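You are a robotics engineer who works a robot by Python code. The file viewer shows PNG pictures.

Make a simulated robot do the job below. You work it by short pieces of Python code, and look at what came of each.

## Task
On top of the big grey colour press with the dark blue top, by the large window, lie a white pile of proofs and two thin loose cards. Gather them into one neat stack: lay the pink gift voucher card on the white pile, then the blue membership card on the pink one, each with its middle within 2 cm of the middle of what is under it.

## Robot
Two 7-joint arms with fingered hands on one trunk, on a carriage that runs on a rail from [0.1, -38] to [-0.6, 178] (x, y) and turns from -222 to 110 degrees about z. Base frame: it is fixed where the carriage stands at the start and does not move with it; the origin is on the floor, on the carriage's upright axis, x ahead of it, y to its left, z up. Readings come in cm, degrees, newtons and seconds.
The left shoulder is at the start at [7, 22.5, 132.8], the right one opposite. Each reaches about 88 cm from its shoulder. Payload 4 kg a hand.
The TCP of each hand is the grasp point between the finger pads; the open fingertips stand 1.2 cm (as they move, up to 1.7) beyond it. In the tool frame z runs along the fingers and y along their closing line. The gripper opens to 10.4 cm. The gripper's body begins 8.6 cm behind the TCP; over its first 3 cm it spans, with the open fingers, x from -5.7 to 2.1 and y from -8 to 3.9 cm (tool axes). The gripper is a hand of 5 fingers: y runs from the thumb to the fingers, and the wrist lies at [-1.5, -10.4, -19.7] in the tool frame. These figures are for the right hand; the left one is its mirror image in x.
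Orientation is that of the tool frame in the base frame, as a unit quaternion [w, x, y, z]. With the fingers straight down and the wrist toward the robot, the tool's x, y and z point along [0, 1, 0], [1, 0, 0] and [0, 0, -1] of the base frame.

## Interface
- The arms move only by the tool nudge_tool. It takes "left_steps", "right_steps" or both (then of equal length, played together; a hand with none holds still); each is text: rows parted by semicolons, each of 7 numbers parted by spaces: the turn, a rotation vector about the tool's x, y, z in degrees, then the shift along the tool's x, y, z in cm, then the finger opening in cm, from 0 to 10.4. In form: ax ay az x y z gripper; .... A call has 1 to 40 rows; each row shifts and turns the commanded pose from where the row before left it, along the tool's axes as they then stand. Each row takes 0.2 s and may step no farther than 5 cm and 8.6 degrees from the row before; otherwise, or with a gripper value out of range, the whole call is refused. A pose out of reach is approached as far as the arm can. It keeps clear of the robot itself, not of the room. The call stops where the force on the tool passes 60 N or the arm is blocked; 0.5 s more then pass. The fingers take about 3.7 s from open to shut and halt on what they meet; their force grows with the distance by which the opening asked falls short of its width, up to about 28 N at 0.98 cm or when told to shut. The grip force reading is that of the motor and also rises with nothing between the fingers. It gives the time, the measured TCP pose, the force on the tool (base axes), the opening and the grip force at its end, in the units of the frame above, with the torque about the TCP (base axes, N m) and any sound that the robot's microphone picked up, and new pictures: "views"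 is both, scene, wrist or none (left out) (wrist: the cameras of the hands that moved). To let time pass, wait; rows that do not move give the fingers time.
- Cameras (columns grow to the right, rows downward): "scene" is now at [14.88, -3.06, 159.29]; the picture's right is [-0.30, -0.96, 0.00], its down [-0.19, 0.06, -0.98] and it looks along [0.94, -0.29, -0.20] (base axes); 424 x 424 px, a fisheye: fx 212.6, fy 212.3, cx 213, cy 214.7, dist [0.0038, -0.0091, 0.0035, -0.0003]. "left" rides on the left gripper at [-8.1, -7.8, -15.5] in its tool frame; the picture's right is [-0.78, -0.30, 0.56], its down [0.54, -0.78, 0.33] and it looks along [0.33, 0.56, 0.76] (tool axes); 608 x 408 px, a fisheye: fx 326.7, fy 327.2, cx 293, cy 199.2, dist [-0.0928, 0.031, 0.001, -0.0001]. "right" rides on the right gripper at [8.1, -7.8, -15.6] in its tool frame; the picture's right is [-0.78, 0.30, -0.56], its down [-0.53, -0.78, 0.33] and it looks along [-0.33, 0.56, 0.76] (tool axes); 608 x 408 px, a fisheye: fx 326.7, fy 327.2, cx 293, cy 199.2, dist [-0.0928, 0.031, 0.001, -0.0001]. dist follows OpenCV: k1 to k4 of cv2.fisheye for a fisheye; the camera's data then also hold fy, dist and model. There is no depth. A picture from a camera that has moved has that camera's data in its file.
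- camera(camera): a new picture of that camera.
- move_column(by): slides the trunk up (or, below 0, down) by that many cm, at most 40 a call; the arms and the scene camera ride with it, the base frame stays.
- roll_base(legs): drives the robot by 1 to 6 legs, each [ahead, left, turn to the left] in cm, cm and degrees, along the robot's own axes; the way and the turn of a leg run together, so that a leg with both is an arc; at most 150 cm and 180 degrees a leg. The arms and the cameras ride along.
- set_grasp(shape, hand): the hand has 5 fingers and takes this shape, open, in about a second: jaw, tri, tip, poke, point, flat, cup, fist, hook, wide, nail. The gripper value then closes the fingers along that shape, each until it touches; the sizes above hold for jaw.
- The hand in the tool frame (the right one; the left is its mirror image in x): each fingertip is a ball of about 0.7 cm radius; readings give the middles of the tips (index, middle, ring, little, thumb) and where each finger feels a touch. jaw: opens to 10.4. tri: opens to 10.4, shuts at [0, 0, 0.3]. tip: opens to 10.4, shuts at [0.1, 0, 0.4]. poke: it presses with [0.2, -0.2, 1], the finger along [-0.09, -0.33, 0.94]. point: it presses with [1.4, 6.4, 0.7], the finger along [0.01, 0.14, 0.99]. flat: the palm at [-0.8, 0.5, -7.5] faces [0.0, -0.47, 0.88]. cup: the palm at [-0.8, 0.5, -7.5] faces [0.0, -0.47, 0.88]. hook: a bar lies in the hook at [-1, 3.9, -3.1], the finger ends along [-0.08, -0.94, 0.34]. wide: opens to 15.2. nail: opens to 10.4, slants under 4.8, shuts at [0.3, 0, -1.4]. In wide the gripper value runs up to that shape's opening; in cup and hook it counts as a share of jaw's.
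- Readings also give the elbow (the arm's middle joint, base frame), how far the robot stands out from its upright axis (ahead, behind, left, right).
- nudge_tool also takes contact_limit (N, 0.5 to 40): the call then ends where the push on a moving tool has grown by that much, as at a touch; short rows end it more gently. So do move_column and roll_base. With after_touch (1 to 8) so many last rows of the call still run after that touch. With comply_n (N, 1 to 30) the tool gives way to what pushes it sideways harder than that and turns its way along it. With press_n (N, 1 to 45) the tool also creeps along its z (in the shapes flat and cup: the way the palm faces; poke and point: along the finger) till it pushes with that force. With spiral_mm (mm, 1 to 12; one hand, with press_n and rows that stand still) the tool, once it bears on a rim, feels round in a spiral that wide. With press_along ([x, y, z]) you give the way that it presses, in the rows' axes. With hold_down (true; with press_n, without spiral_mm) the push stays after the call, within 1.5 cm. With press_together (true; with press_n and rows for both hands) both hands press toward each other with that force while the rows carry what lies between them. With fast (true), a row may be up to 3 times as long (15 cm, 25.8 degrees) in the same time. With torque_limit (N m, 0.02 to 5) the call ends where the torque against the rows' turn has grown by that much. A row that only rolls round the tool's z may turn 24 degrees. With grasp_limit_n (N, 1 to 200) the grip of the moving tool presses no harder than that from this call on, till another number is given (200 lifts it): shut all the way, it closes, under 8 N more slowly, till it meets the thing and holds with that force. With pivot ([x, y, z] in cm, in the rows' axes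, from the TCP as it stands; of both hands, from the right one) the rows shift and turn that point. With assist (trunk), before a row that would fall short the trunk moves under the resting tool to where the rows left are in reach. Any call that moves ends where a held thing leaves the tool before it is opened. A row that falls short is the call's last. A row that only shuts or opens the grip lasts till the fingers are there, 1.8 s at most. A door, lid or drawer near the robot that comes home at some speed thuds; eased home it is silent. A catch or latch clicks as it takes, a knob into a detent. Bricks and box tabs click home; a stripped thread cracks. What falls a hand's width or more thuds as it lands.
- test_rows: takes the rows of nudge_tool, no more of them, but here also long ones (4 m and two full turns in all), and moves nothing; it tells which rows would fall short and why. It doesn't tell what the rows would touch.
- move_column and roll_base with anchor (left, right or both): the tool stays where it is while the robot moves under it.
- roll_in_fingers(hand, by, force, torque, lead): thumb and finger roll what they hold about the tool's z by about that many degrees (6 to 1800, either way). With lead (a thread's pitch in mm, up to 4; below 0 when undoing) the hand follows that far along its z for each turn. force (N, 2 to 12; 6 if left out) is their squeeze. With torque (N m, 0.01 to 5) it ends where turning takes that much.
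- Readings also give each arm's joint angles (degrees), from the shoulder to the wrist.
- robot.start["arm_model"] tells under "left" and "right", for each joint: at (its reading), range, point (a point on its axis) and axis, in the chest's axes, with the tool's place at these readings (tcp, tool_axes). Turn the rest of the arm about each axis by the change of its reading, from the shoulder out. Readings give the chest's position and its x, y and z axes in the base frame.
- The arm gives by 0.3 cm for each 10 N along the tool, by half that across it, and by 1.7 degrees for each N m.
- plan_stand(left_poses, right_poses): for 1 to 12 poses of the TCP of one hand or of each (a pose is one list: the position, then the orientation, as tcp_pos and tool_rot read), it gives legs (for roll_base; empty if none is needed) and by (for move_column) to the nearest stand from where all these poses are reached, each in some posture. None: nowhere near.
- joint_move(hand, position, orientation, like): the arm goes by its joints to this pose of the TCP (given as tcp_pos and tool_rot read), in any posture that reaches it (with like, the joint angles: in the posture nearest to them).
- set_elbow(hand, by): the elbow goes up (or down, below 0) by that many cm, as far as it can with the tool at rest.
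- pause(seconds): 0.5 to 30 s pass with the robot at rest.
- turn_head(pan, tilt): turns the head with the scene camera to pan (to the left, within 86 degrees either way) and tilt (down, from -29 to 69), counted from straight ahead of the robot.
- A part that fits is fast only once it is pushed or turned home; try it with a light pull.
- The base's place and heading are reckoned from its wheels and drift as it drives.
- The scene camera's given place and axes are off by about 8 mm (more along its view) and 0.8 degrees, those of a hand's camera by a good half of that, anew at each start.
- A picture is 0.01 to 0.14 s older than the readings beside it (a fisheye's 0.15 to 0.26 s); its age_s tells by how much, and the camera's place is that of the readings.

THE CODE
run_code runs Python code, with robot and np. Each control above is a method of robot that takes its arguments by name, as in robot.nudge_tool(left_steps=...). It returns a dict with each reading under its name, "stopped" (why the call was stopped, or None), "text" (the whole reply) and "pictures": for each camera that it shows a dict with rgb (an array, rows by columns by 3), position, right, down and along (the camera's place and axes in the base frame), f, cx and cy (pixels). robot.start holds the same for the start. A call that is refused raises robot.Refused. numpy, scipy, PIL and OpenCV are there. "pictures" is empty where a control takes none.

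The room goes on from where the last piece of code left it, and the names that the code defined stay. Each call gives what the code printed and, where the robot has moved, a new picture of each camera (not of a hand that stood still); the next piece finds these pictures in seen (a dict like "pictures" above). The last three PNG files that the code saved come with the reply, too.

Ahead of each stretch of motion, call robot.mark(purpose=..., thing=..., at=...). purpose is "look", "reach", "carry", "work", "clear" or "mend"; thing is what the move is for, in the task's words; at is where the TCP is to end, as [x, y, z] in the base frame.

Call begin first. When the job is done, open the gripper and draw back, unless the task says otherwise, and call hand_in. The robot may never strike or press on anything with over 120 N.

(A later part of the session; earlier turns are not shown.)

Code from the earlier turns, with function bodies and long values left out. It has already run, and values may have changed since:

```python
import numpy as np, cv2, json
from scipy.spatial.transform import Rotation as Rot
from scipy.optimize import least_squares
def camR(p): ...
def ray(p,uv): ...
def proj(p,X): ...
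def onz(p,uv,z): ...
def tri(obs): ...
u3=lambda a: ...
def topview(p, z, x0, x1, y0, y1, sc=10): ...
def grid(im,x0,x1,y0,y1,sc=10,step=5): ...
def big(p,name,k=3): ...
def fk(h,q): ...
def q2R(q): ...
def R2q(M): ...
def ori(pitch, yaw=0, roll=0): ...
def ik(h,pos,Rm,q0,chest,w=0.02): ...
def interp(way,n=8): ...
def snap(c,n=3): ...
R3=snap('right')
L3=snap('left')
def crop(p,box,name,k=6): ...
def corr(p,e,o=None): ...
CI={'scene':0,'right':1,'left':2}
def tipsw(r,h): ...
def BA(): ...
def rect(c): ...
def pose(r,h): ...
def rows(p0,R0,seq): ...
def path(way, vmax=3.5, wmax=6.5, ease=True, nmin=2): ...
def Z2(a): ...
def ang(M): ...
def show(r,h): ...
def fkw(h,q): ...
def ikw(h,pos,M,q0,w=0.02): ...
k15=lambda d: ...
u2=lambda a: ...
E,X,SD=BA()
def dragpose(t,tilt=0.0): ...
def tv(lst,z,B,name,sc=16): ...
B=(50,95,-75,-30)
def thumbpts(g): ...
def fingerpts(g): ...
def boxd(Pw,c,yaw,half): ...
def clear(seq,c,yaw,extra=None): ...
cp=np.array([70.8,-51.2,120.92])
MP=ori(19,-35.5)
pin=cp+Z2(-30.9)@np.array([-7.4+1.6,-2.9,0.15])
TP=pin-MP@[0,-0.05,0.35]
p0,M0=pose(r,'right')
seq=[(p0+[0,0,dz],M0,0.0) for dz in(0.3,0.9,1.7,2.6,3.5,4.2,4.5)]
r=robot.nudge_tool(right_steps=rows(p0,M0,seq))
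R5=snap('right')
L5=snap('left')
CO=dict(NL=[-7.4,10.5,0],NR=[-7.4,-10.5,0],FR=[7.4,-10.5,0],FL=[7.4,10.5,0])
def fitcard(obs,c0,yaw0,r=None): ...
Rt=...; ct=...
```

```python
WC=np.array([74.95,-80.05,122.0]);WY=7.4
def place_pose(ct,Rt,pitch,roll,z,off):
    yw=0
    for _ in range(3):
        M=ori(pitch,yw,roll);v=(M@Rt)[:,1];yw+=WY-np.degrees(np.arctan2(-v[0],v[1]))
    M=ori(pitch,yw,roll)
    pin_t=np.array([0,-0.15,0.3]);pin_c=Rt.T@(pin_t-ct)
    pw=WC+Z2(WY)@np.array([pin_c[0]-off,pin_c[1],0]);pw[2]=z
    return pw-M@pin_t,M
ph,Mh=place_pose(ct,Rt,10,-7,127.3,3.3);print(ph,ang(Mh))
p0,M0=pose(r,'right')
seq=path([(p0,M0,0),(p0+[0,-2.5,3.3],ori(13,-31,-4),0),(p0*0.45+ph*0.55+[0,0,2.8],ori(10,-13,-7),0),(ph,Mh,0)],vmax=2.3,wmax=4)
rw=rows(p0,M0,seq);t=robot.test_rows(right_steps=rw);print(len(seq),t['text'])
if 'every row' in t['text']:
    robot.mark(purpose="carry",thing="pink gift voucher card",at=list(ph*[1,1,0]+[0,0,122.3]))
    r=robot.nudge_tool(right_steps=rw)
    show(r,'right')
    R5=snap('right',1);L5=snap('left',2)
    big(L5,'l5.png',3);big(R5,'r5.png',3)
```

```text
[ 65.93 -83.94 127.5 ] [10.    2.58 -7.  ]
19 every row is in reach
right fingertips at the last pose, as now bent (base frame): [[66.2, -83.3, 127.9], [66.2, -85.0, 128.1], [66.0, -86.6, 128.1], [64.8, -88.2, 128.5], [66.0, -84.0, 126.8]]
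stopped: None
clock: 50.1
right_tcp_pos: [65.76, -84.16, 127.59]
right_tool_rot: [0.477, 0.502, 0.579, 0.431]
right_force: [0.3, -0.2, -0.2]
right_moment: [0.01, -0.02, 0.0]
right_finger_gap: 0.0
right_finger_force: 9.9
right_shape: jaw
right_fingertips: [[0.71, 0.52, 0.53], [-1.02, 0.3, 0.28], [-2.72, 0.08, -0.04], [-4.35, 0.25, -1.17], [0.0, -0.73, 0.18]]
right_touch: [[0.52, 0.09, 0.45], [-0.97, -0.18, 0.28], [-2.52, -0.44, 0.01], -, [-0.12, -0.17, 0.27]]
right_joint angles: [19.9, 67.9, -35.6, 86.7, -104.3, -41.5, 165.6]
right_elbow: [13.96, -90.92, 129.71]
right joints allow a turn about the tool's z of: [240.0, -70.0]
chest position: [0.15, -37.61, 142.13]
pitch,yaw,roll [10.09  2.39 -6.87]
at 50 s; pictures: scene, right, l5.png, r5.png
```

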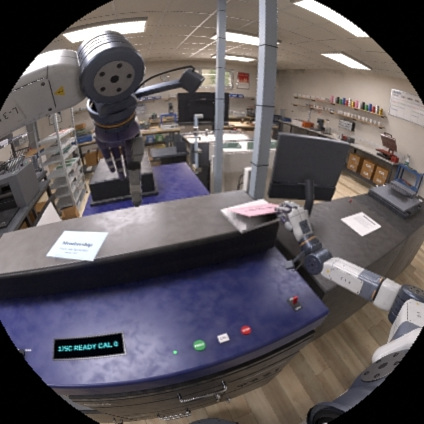

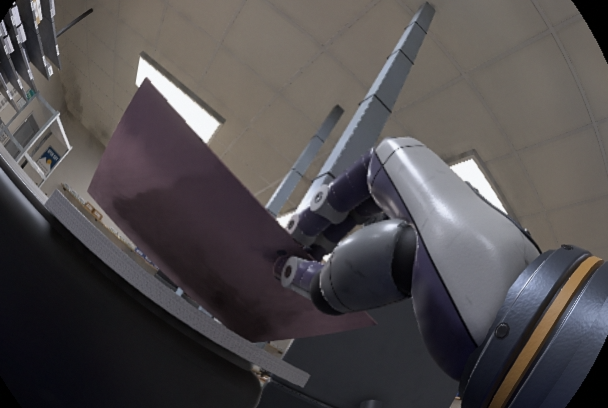

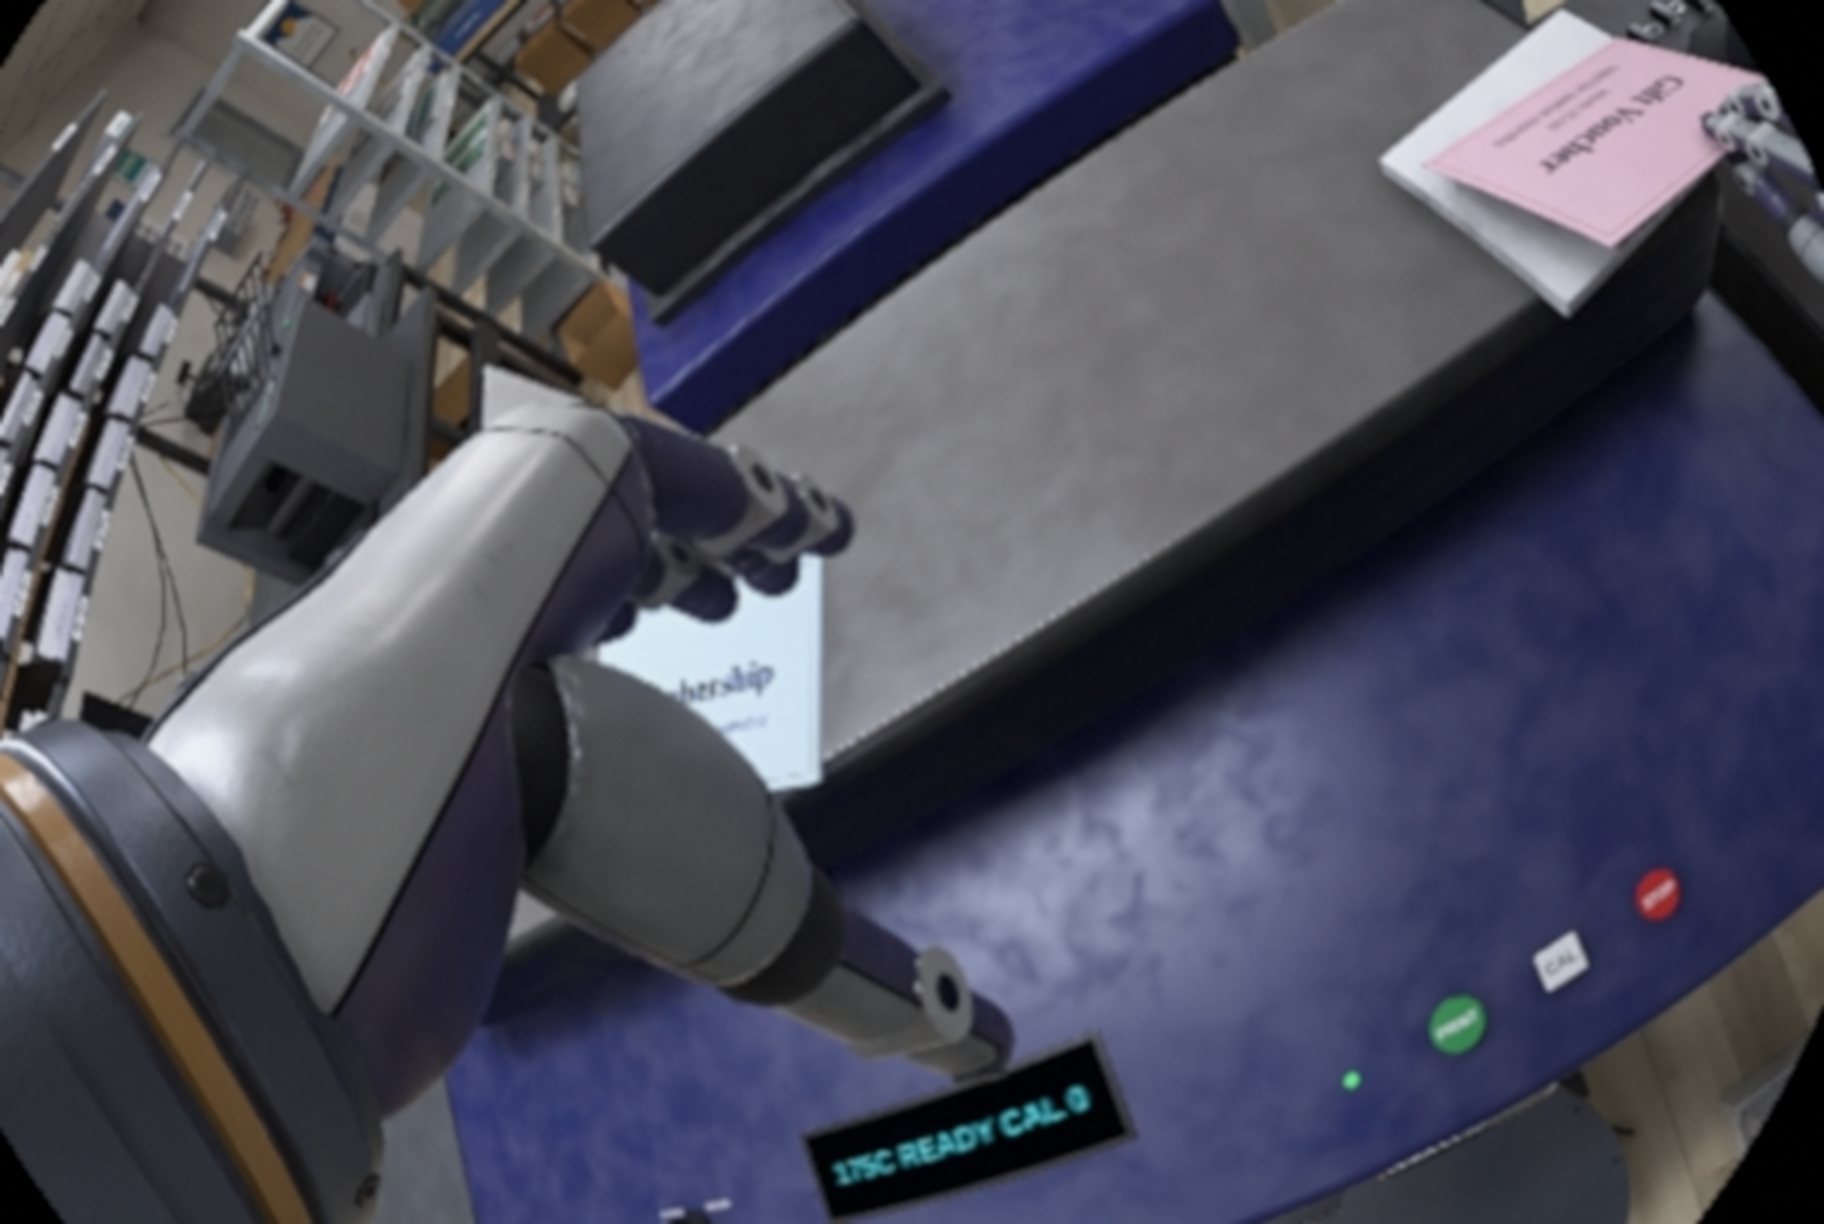

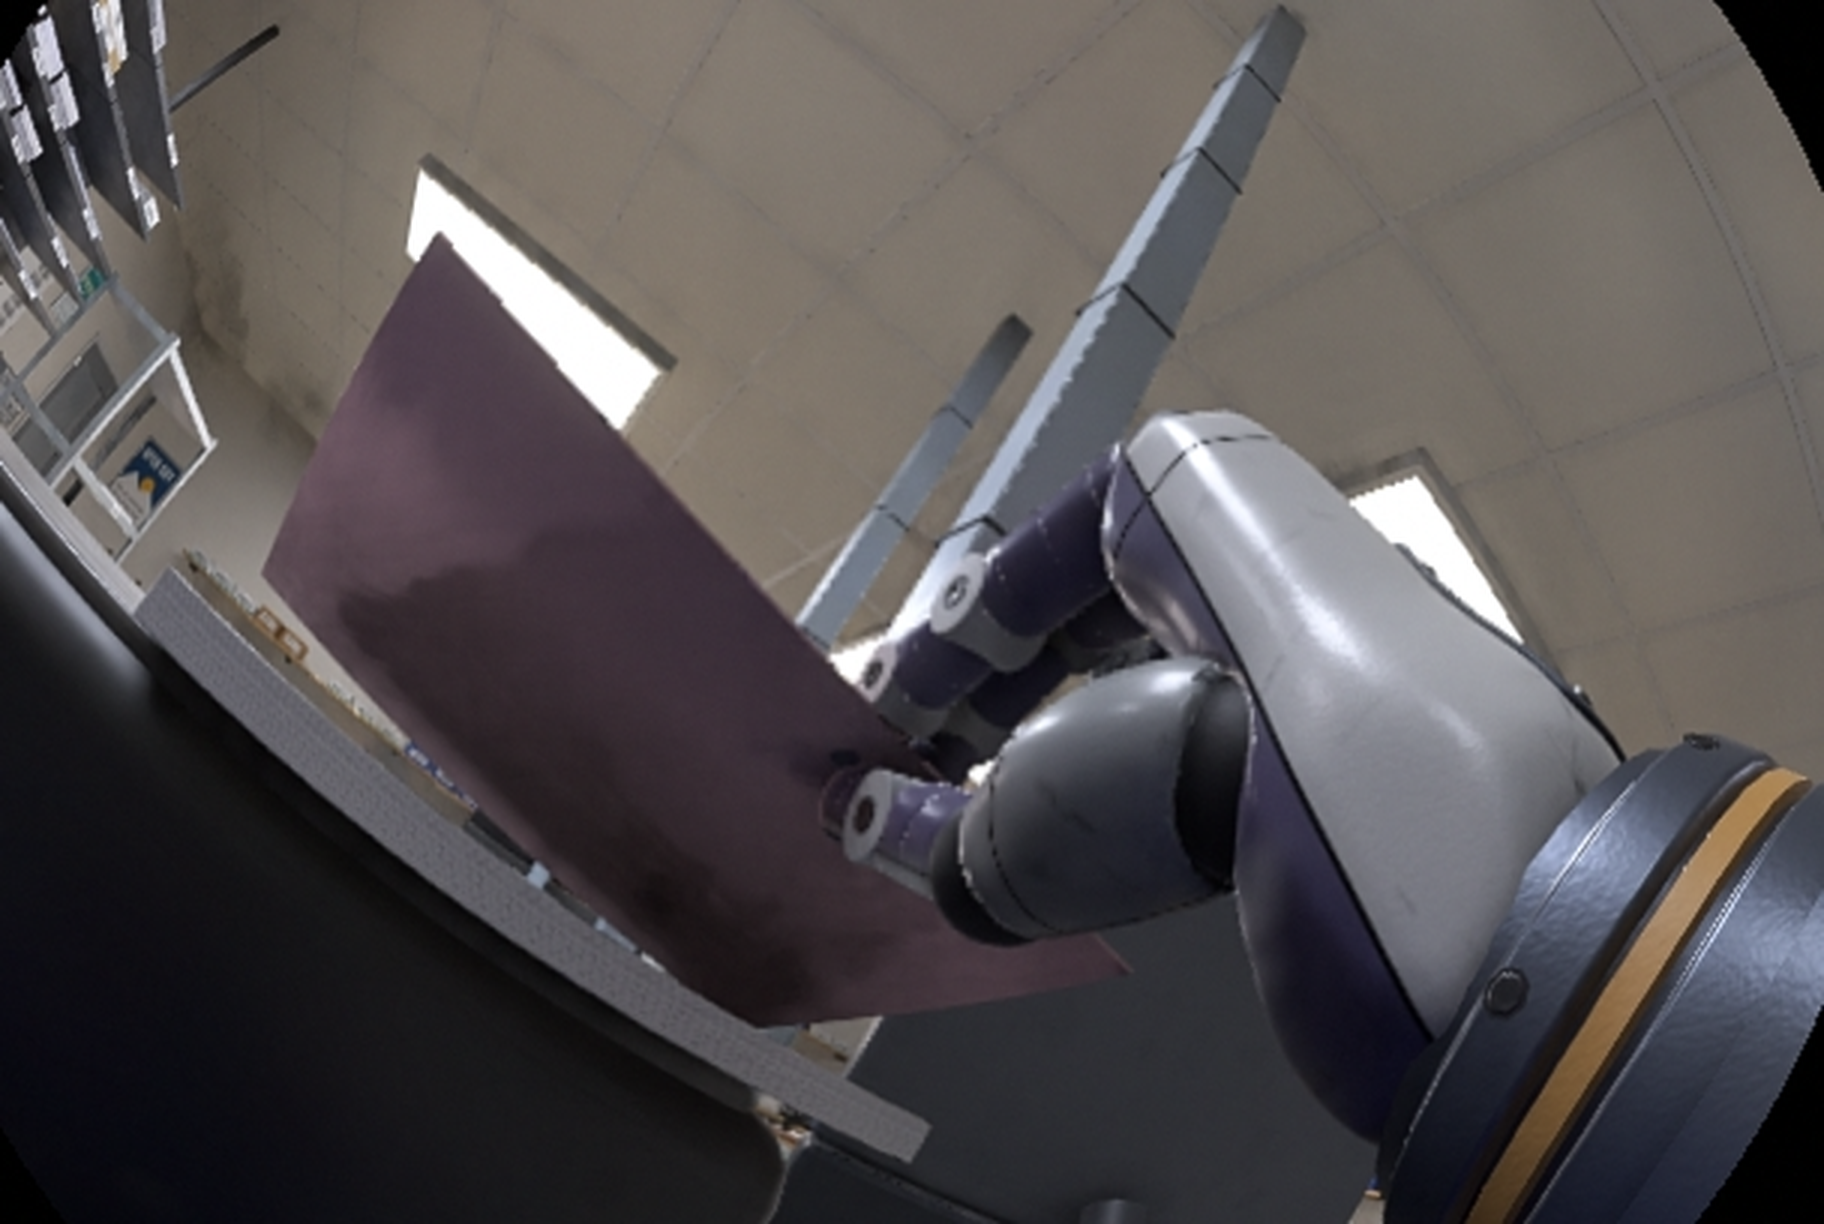

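```python
ct,Rt=fitcard([('left',L5,dict(NL=[1612,247],FR=[1618,39],FL=[1423,164])),('right',R5,dict(NL=[440,229],NR=[1135,973],FR=[757,1030],FL=[261,573]))],[71,-80,125],7,r)
print(tri([(corr(R5,E[1]),u3([168,567])),(corr(L3,E[2]),u3([1569,305])),(corr(R3,E[1]),u3([677,283]))]),X['wNL'])
print(tri([(corr(R5,E[1]),u3([932,1126])),(corr(L3,E[2]),u3([1743,121])),(corr(R3,E[1]),u3([933,438]))]),X['wNR'])
Rc=corr(R5,E[1])
for uv,n in(([168,567],'wNL'),([133,617],'wNL'),([932,1126],'wNR'),([911,1163],'wNR')):
    d=ray(Rc,u3(uv))[0];print(n,Rc['position']+d*(X[n][0]-Rc['position'][0])/d[0])
```

```text
card c [ 71.26 -80.7  125.52] yaw,droop,roll [ 6.9  20.06  6.13] rms 0.54
   NL [ 63.49 -71.13 129.11]
   NR [ 65.23 -91.95 127.01]
   FR [ 79.03 -90.28 121.93]
   FL [ 77.29 -69.46 124.04]
in tool [ 3.45 -0.65  5.84] [ 6.65  9.36 12.16] thumb in card [-5.93 -2.93 -0.45]
(array([ 66.24, -70.71, 121.83]), [0.16, 0.02, 0.18]) [ 66.1  -70.55 122.04]
(array([ 69.  , -91.56, 121.83]), [0.03, 0.01, 0.02]) [ 68.9  -91.4  122.04]
wNL [ 66.1  -70.93 121.86]
wNL [ 66.1  -70.96 120.71]
wNR [ 68.9  -91.53 121.82]
wNR [ 68.9  -91.55 120.7 ]
at 50 s; pictures: none, as the robot has not moved
```

```python
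WC=np.array([75.0,-80.1,121.88]);WY=7.45
Mq=ori(14,3.6,-7);pw=WC+Z2(WY)@np.array([-5.9-3.45,-2.9,0.15]);pq=pw-Mq@[0,-0.15,0.3];print(pq)
p0,M0=pose(r,'right')
seq=path([(p0,M0,0),(pq,Mq,0)],vmax=1.0,wmax=3)
rw=rows(p0,M0,seq);t=robot.test_rows(right_steps=rw);print(len(seq),t['text'])
if 'every row' in t['text']:
    robot.mark(purpose="carry",thing="pink gift voucher card",at=list(pq))
    r=robot.nudge_tool(right_steps=rw)
    show(r,'right');print(tipsw(r,'right'))
    R5=snap('right',1);L5=snap('left',2)
    BW=(55,90,-100,-62)
    tv([('left',L5)],121.95,BW,'tv.png',24);big(R5,'r5.png',2)
```

```text
[ 65.85 -84.18 122.25]
9 every row is in reach
right fingertips at the last pose, as now bent (base frame): [[66.4, -83.3, 122.5], [66.3, -85.1, 122.6], [66.1, -86.7, 122.7], [65.0, -88.3, 123.3], [65.9, -84.1, 121.5]]
stopped: None
clock: 52.3
right_tcp_pos: [65.83, -84.02, 122.39]
right_tool_rot: [0.458, 0.511, 0.596, 0.416]
right_force: [-0.5, 0.3, 2.7]
right_moment: [-0.03, -0.03, -0.03]
right_finger_gap: 0.0
right_finger_force: 10.1
right_shape: jaw
right_fingertips: [[0.63, 0.48, 0.41], [-1.02, 0.3, 0.28], [-2.72, 0.08, -0.04], [-4.35, 0.25, -1.17], [0.05, -0.8, 0.3]]
right_touch: [[0.58, 0.01, 0.48], [-1.18, -0.14, 0.35], [-2.64, -0.45, 0.08], -, [-0.1, -0.32, 0.16]]
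right_joint angles: [20.3, 65.0, -39.4, 81.9, -108.6, -42.1, 169.1]
right_elbow: [14.62, -90.28, 128.25]
right joints allow a turn about the tool's z of: [250.0, -70.0]
chest position: [0.13, -37.57, 142.17]
pitch,yaw,roll [13.62  3.32 -6.94]
[[ 66.3  -83.32 122.68]
 [ 66.23 -84.98 122.74]
 [ 65.97 -86.71 122.81]
 [ 65.   -88.33 123.43]
 [ 65.94 -84.07 121.54]]
at 52 s; pictures: scene, right, tv.png, r5.png
```

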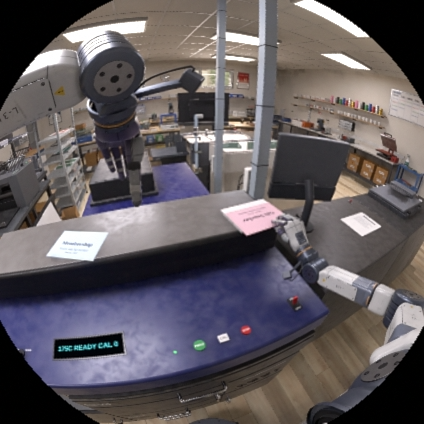

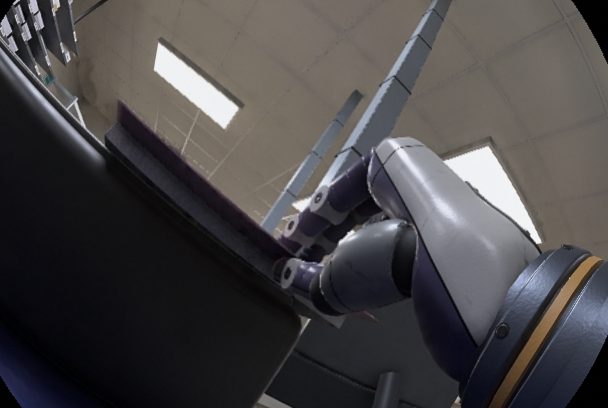

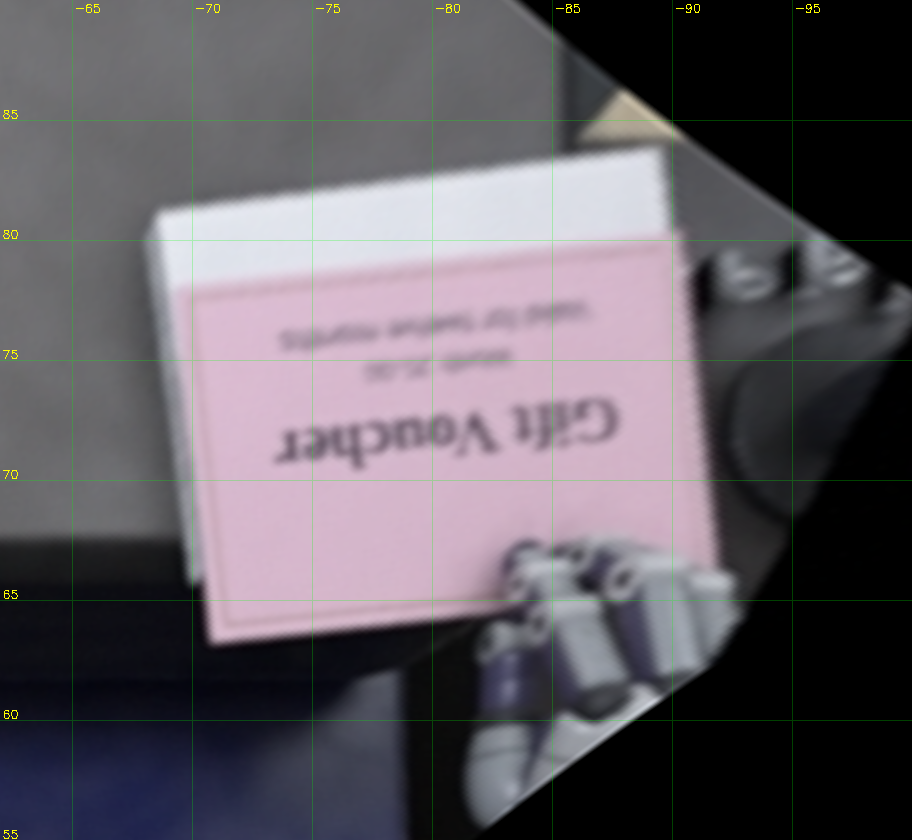

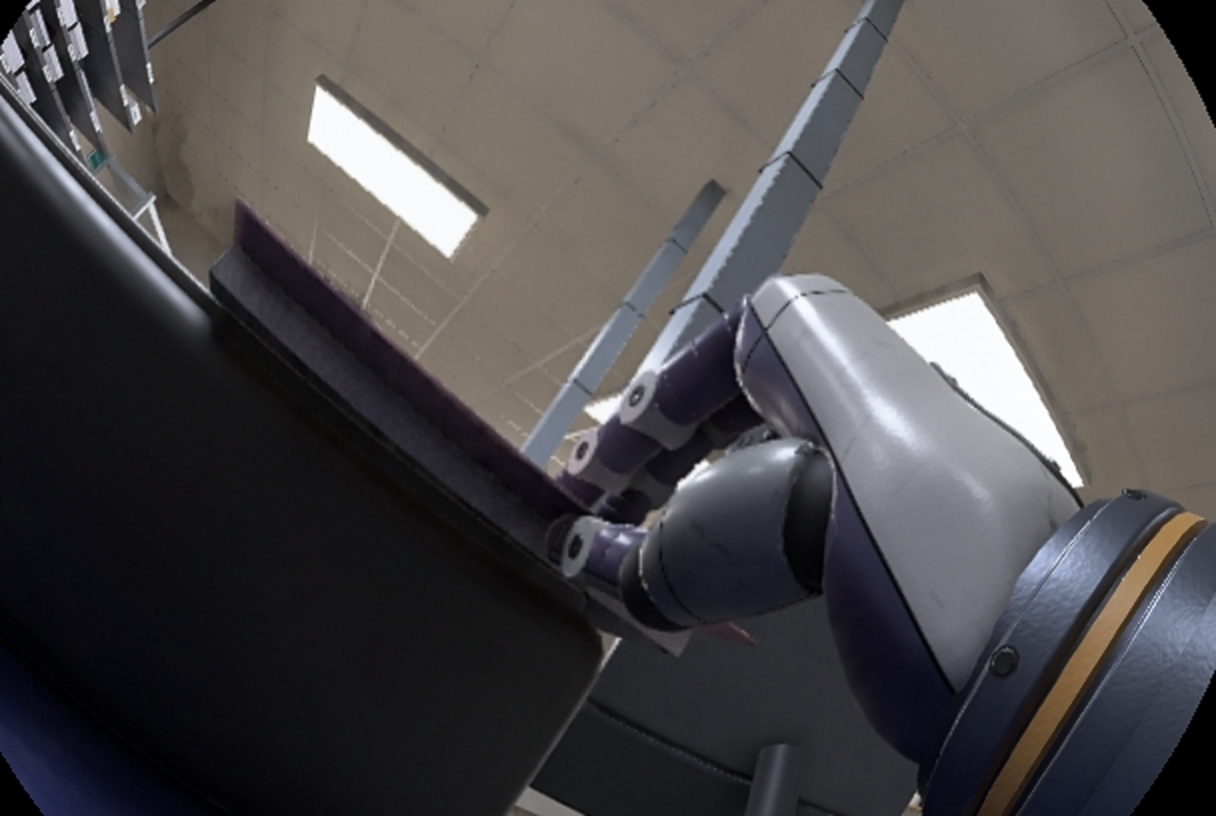

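```python
cc=np.array([71.6,-80.8,121.95])
FT=np.array([-0.2,2.4,0.46])
Mu=ori(27,4,0);fu=cc+Z2(6.2)@np.array([-7.4-1.7,-0.3,0.1]);pu=fu-Mu@FT
p0,M0=pose(r,'right')
seq=[(p0+[0,0,0.0],M0,2.6)]+path([(p0,M0,2.6),(p0+[-4.0,0.9,-0.1],ori(20,3.5,-3.5),3.2),(pu,Mu,3.2)],vmax=1.0,wmax=3)
clear(seq,cc,6.2,(WC-[0,0,.5],WY,[7.45,10.5,.5]))
robot.mark(purpose="clear",thing="pink gift voucher card",at=list(pu))
r=robot.nudge_tool(right_steps=rows(p0,M0,seq))
show(r,'right');print(tipsw(r,'right'))
R5=snap('right',1);L5=snap('left',2)
tv([('left',L5)],121.95,BW,'tv.png',24);big(R5,'r5.png',3)
```

```text
[ 65.83 -84.02 122.39] [14.  3. -7.] 2.6 [0.5  0.2  1.31 1.3  2.38 1.6 ] wrist [ 44. -87. 117.]
[ 65.57 -84.   122.39] [14.  3. -7.] 2.6 [0.56 0.47 1.57 1.32 2.42 1.71] wrist [ 44. -87. 117.]
[ 64.91 -83.94 122.39] [14.  3. -7.] 2.8 [0.77 1.15 2.23 1.36 2.57 2.08] wrist [ 43. -87. 117.]
[ 63.93 -83.8  122.38] [15.  3. -6.] 2.9 [1.11 2.18 3.23 1.41 2.97 2.73] wrist [ 42. -87. 118.]
[ 62.98 -83.59 122.36] [17.  3. -5.] 3.1 [1.64 3.2  4.22 1.44 3.48 3.42] wrist [ 41. -87. 118.]
[ 62.24 -83.34 122.32] [19.  3. -4.] 3.2 [2.24 4.02 4.99 1.53 3.91 3.94] wrist [ 40. -86. 119.]
[ 61.75 -83.06 122.26] [20.  4. -3.] 3.2 [2.7  4.59 5.52 1.6  4.15 4.24] wrist [ 40. -86. 119.]
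[ 61.38 -82.71 121.73] [23.  4. -2.] 3.2 [3.35 5.06 6.03 1.26 4.   4.24] wrist [ 39. -86. 120.]
[ 61.16 -82.33 120.91] [25.  4. -1.] 3.2 [4.11 5.39 6.52 0.82 3.69 4.13] wrist [ 39. -85. 120.]
[ 61.09 -82.08 120.34] [26.  4. -0.] 3.2 [4.59 5.52 6.81 0.67 3.5  4.07] wrist [ 39. -85. 120.]
[ 61.08 -81.99 120.12] [27.  4.  0.] 3.2 [4.76 5.56 6.92 0.65 3.43 4.05] wrist [ 39. -85. 120.]
stopped: None
clock: 55.6
right_tcp_pos: [60.99, -82.13, 120.06]
right_tool_rot: [0.354, 0.577, 0.629, 0.383]
right_force: [-0.1, -0.3, -0.5]
right_moment: [-0.03, 0.0, -0.03]
right_finger_gap: 3.19
right_finger_force: 0.0
right_shape: jaw
right_fingertips: [[0.6, 2.35, 0.42], [-0.99, 2.32, 0.46], [-2.72, 2.29, 0.03], [-4.19, 2.45, -1.2], [0.02, -2.21, 0.31]]
right_joint angles: [8.3, 76.0, -35.6, 98.3, -85.9, -36.2, 158.3]
right_elbow: [10.89, -92.71, 133.23]
right joints allow a turn about the tool's z of: [200.0, -30.0]
chest position: [0.18, -37.41, 142.18]
pitch,yaw,roll [27.15  4.82 -0.19]
[[ 62.38 -81.4  121.96]
 [ 62.54 -82.99 121.92]
 [ 62.29 -84.74 122.09]
 [ 61.39 -86.29 122.8 ]
 [ 60.26 -82.18 117.95]]
at 56 s; pictures: scene, right, tv.png, r5.png
```

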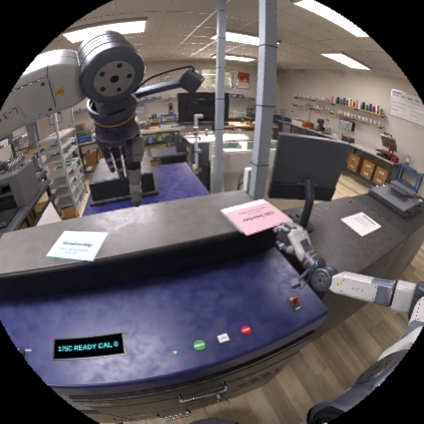

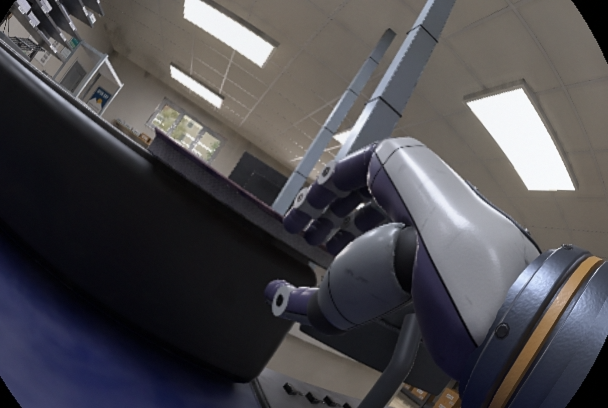

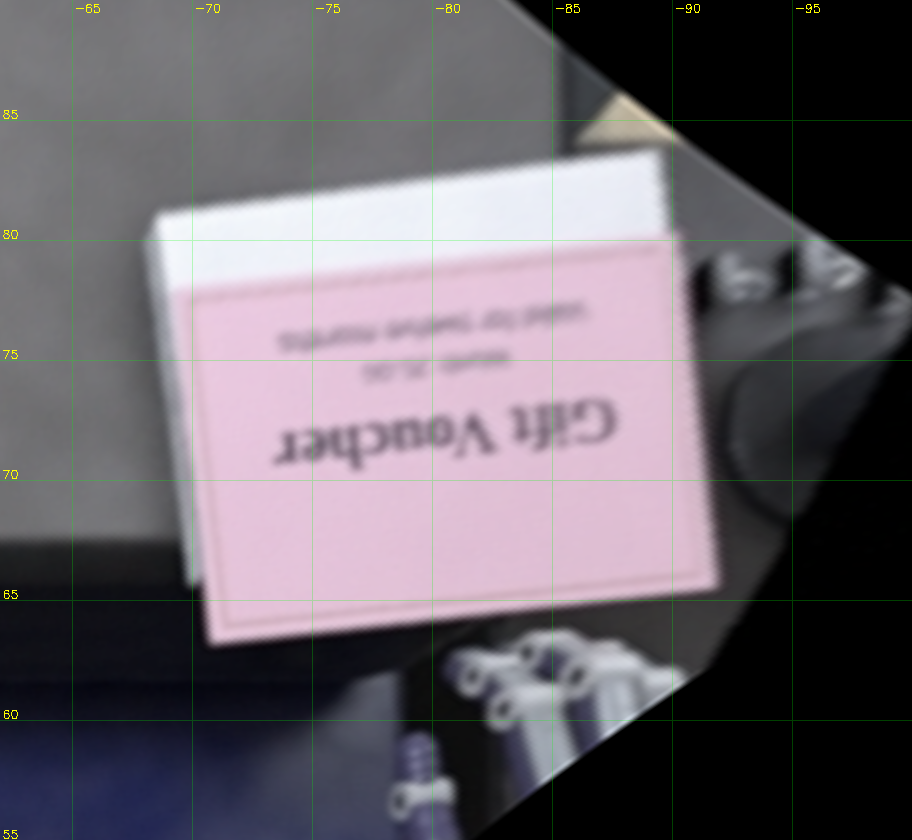

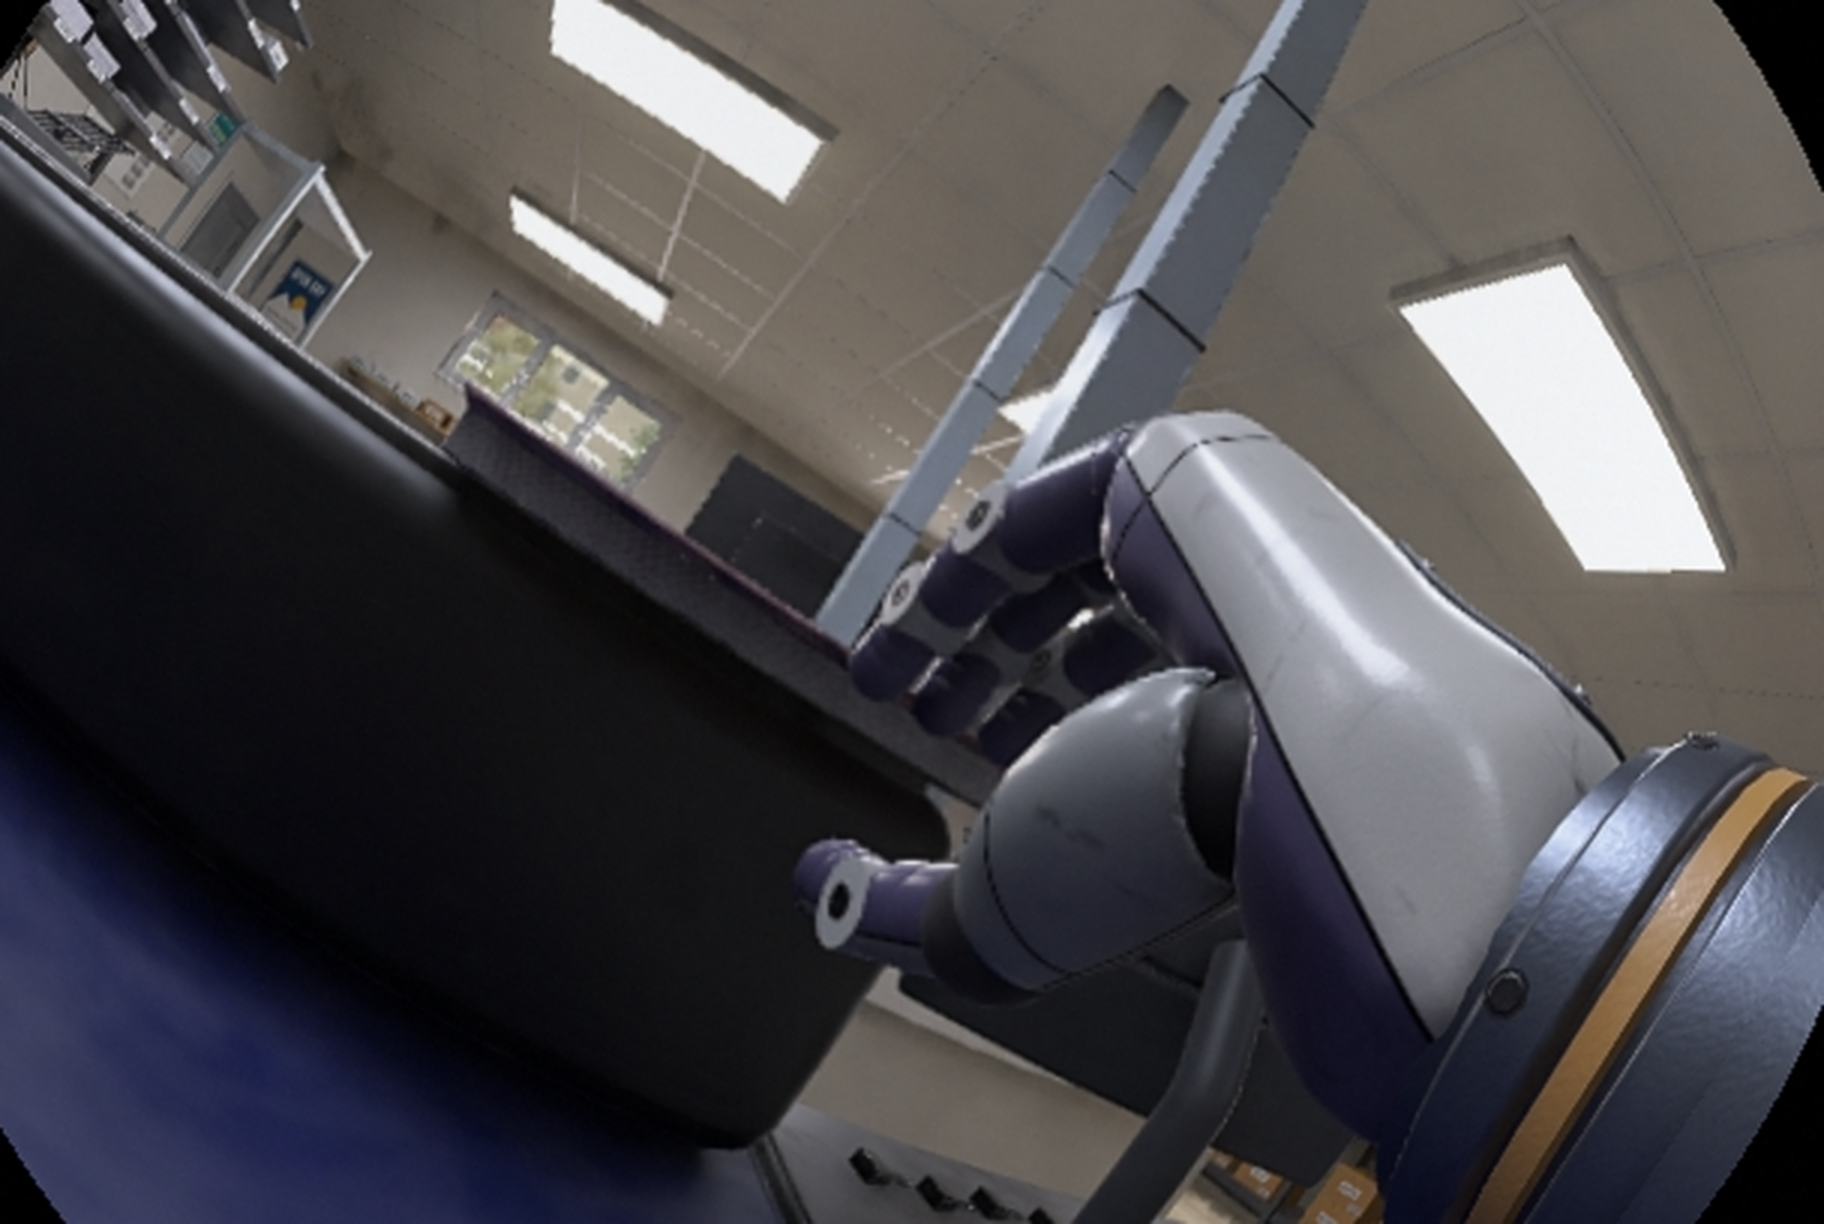

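```python
p0,M0=pose(r,'right')
pe=p0+Z2(14)@np.array([4.25,0,-0.05])
robot.mark(purpose="work",thing="pink gift voucher card",at=list(pe))
seq=path([(p0,M0,3.2),(pe,M0,3.2)],vmax=0.55)
r=robot.nudge_tool(right_steps=rows(p0,M0,seq))
show(r,'right');print(tipsw(r,'right'))
R5=snap('right',1);L5=snap('left',2)
tv([('left',L5),('left',L3)],121.95,BW,'tv.png',24);big(R5,'r5.png',2)
```

```text
stopped: None
clock: 58.1
right_tcp_pos: [65.23, -80.92, 119.95]
right_tool_rot: [0.355, 0.577, 0.628, 0.382]
right_force: [0.9, 0.1, 0.2]
right_moment: [-0.03, 0.04, -0.01]
right_finger_gap: 3.19
right_finger_force: 0.0
right_shape: jaw
right_fingertips: [[0.64, 2.19, 0.39], [-0.99, 2.32, 0.46], [-2.72, 2.29, 0.03], [-4.19, 2.45, -1.2], [0.02, -2.21, 0.31]]
right_joint angles: [16.7, 67.5, -35.9, 92.0, -88.7, -28.1, 156.1]
right_elbow: [13.28, -90.96, 129.22]
right joints allow a turn about the tool's z of: [210.0, -20.0]
chest position: [0.17, -37.41, 142.18]
pitch,yaw,roll [27.11  4.67 -0.29]
[[ 66.52 -80.16 121.72]
 [ 66.77 -81.78 121.81]
 [ 66.52 -83.53 121.99]
 [ 65.62 -85.08 122.7 ]
 [ 64.5  -80.97 117.84]]
at 58 s; pictures: scene, right, tv.png, r5.png
```

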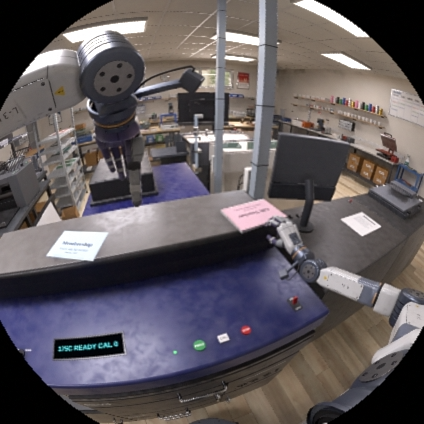

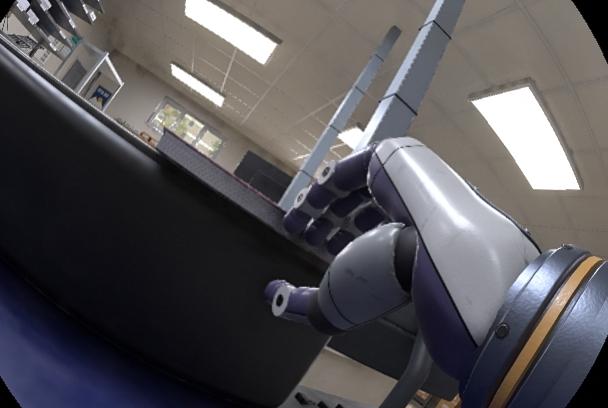

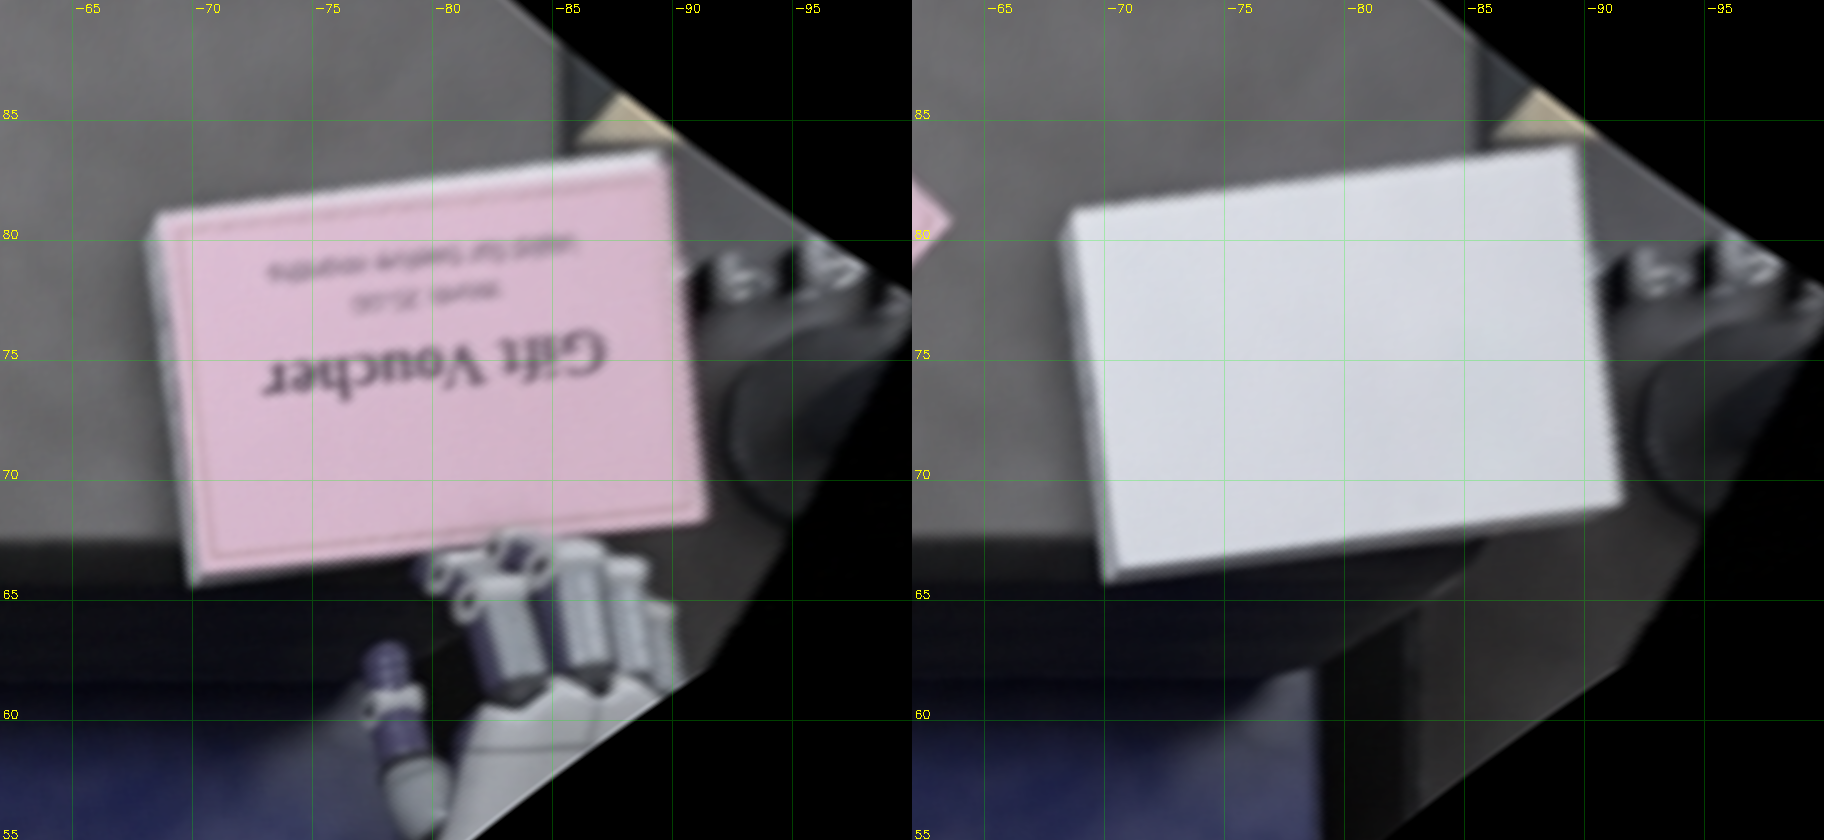

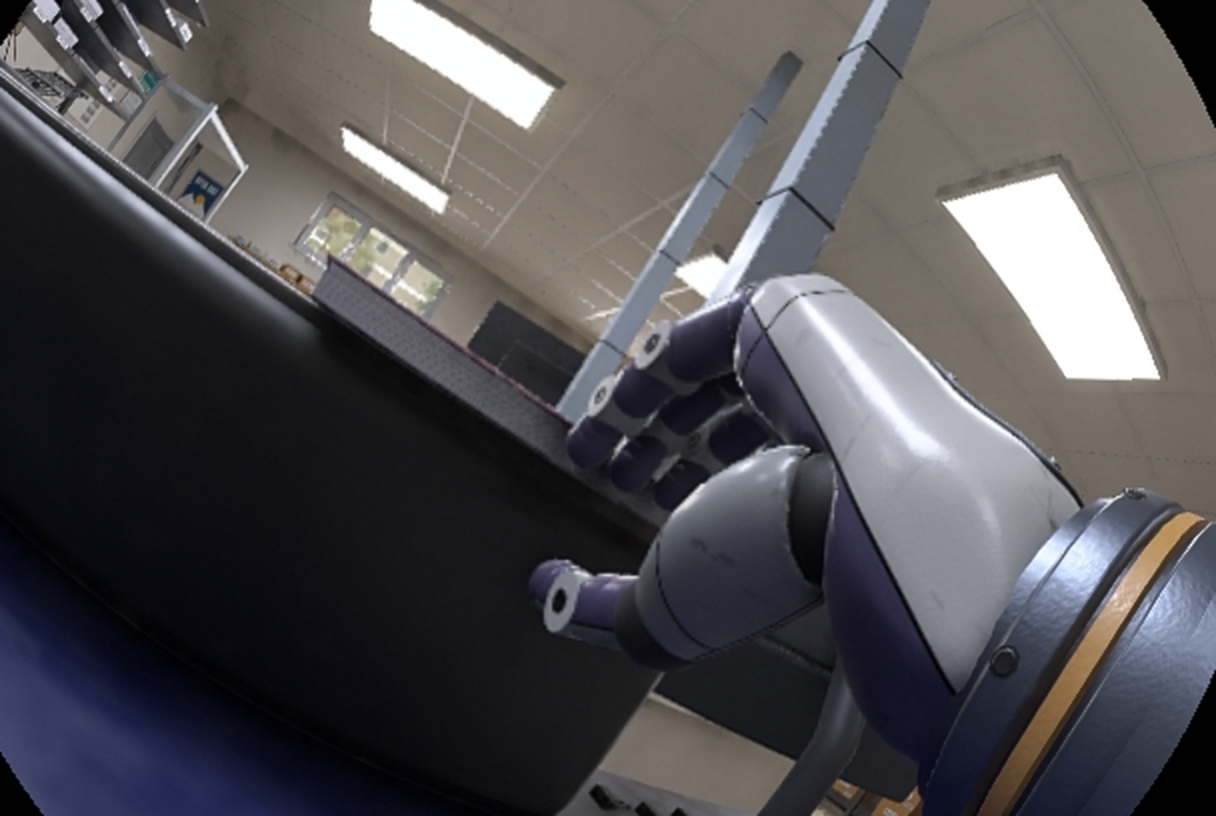

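```python
cb=np.array([77.3,-13.27,120.92]);BY=-18.0
Md=ori(58,0,-1.5);MT=np.array([-1.09,5.85,0.35])
pd=np.array([75.45,-16.3,121.66])-Md@MT;print(pd)
p0,M0=pose(r,'right')
way=[(p0,M0,3.2),(p0+[-3.2,0.6,0.4],M0,3.6),([61.5,-66,122.5],ori(33,3),6),([63,-40,123],ori(48,1),9.5),([68.3,-18.5,121.8],Md,10.4),(pd+[0,0,1.4],Md,10.4)]
seq=path(way,vmax=4.0,wmax=6)
clear(seq,cb,BY,(WC-[0,0,.5],WY,[7.6,10.5,.6]))
rw=rows(p0,M0,seq)
MPb=ori(19,-23)
more=[(p,M,10.4) for p,M in interp([(pd+[0,0,1.4],Md),(pd,Md),(pd+[-6.3,-11,0],Md),([64.3,-24.7,121.2],MPb),([64.3,-26,128],ori(10,-21,-5)),([66,-84,127],ori(10,2.5,-7))],2)]
print(len(seq),robot.test_rows(right_steps=rows(p0,M0,seq+more))['text'])
```

```text
[ 70.3  -15.28 118.83]
[ 64.28 -80.86 120.04] [27.  5. -0.] 3.3 [57.29  2.37  4.   55.83  0.45  0.55] wrist [ 42. -84. 120.]
[ 62.17 -80.44 120.29] [27.  5. -0.] 3.5 [57.55  4.52  5.64 56.01  2.38  2.52] wrist [ 40. -84. 120.]
[ 61.81 -78.8  120.8 ] [28.  5. -0.] 4.0 [56.12  4.98  5.73 54.52  2.88  2.6 ] wrist [ 40. -82. 121.]
[ 61.62 -75.06 121.5 ] [29.  4. -0.] 4.7 [52.68  5.38  5.47 50.99  3.41  2.49] wrist [ 40. -78. 122.]
[ 61.53 -70.42 122.14] [31.  3. -0.] 5.4 [48.37  5.75  5.2  46.6   3.93  2.57] wrist [ 39. -73. 123.]
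[ 61.5  -66.05 122.5 ] [33.  3. -0.] 6.0 [44.32  6.08  6.94 42.45  4.25  3.69] wrist [ 39. -69. 124.]
[ 61.54 -62.22 122.63] [35.  3.  0.] 6.6 [40.76  6.35  9.83 38.78  4.37  6.07] wrist [ 40. -65. 125.]
[ 61.66 -58.36 122.74] [37.  2.  0.] 7.2 [37.18  6.59 13.19 35.07  4.45  8.98] wrist [ 40. -61. 126.]
[ 61.85 -54.5  122.84] [39.  2.  0.] 7.8 [33.57  6.8  16.75 31.34  4.5  12.38] wrist [ 40. -57. 127.]
[ 62.1  -50.63 122.91] [42.  2.  0.] 8.4 [29.95  6.96 20.41 27.6   4.55 15.96] wrist [ 41. -53. 128.]
[ 62.39 -46.78 122.96] [44.  1.  0.] 8.9 [26.32  7.05 24.09 23.88  4.58 19.58] wrist [ 41. -49. 129.]
[ 62.72 -42.95 122.99] [46.  1.  0.] 9.3 [22.69  7.06 27.78 20.18  4.6  23.2 ] wrist [ 42. -45. 130.]
[ 63.09 -39.15 123.  ] [48.  1. -0.] 9.6 [19.13  6.96 31.44 16.54  4.57 26.81] wrist [ 42. -41. 131.]
[ 63.62 -35.3  122.95] [51.  1. -0.] 9.8 [15.54  6.7  35.14 12.84  4.45 30.46] wrist [ 43. -37. 132.]
[ 64.36 -31.41 122.83] [53.  0. -1.] 10.0 [11.97  6.21 38.86  9.16  4.23 34.13] wrist [ 44. -33. 132.]
[ 65.28 -27.56 122.64] [55.  0. -1.] 10.2 [ 8.56  5.51 42.54  5.78  3.93 37.73] wrist [ 45. -29. 133.]
[ 66.37 -23.82 122.37] [57.  0. -1.] 10.3 [ 5.62  4.6  46.04  3.57  3.56 41.21] wrist [ 47. -25. 133.]
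[ 67.6  -20.29 122.02] [58.  0. -1.] 10.4 [ 3.93  3.47 49.37  3.1   3.15 44.49] wrist [ 48. -22. 133.]
[ 68.83 -17.45 121.49] [58. -0. -1.] 10.4 [ 3.7   2.26 51.97  2.55  2.6  47.08] wrist [ 50. -19. 133.]
[ 69.89 -15.87 120.58] [58. -0. -1.] 10.4 [ 3.38  1.2  53.35  1.64  1.69 48.44] wrist [ 51. -17. 132.]
[ 70.3  -15.28 120.23] [58. -0. -1.] 10.4 [ 3.24  0.78 53.86  1.29  1.34 48.94] wrist [ 51. -16. 131.]
21 right hand would fall short: row 21, 22, 23 (row 21: the arm would meet the robot's body; short by 0.8 cm and 0.0 degrees; another posture of the arm reaches the last pose; with assist the robot looks for a place from which the rows are in reach)
right fingertips at the last pose, as now bent (base frame): [[66.8, -83.3, 129.0], [66.8, -84.9, 129.3], [66.5, -86.5, 129.6], [65.4, -88.0, 130.1], [65.9, -84.4, 124.7]]
at 58 s; pictures: scene
```

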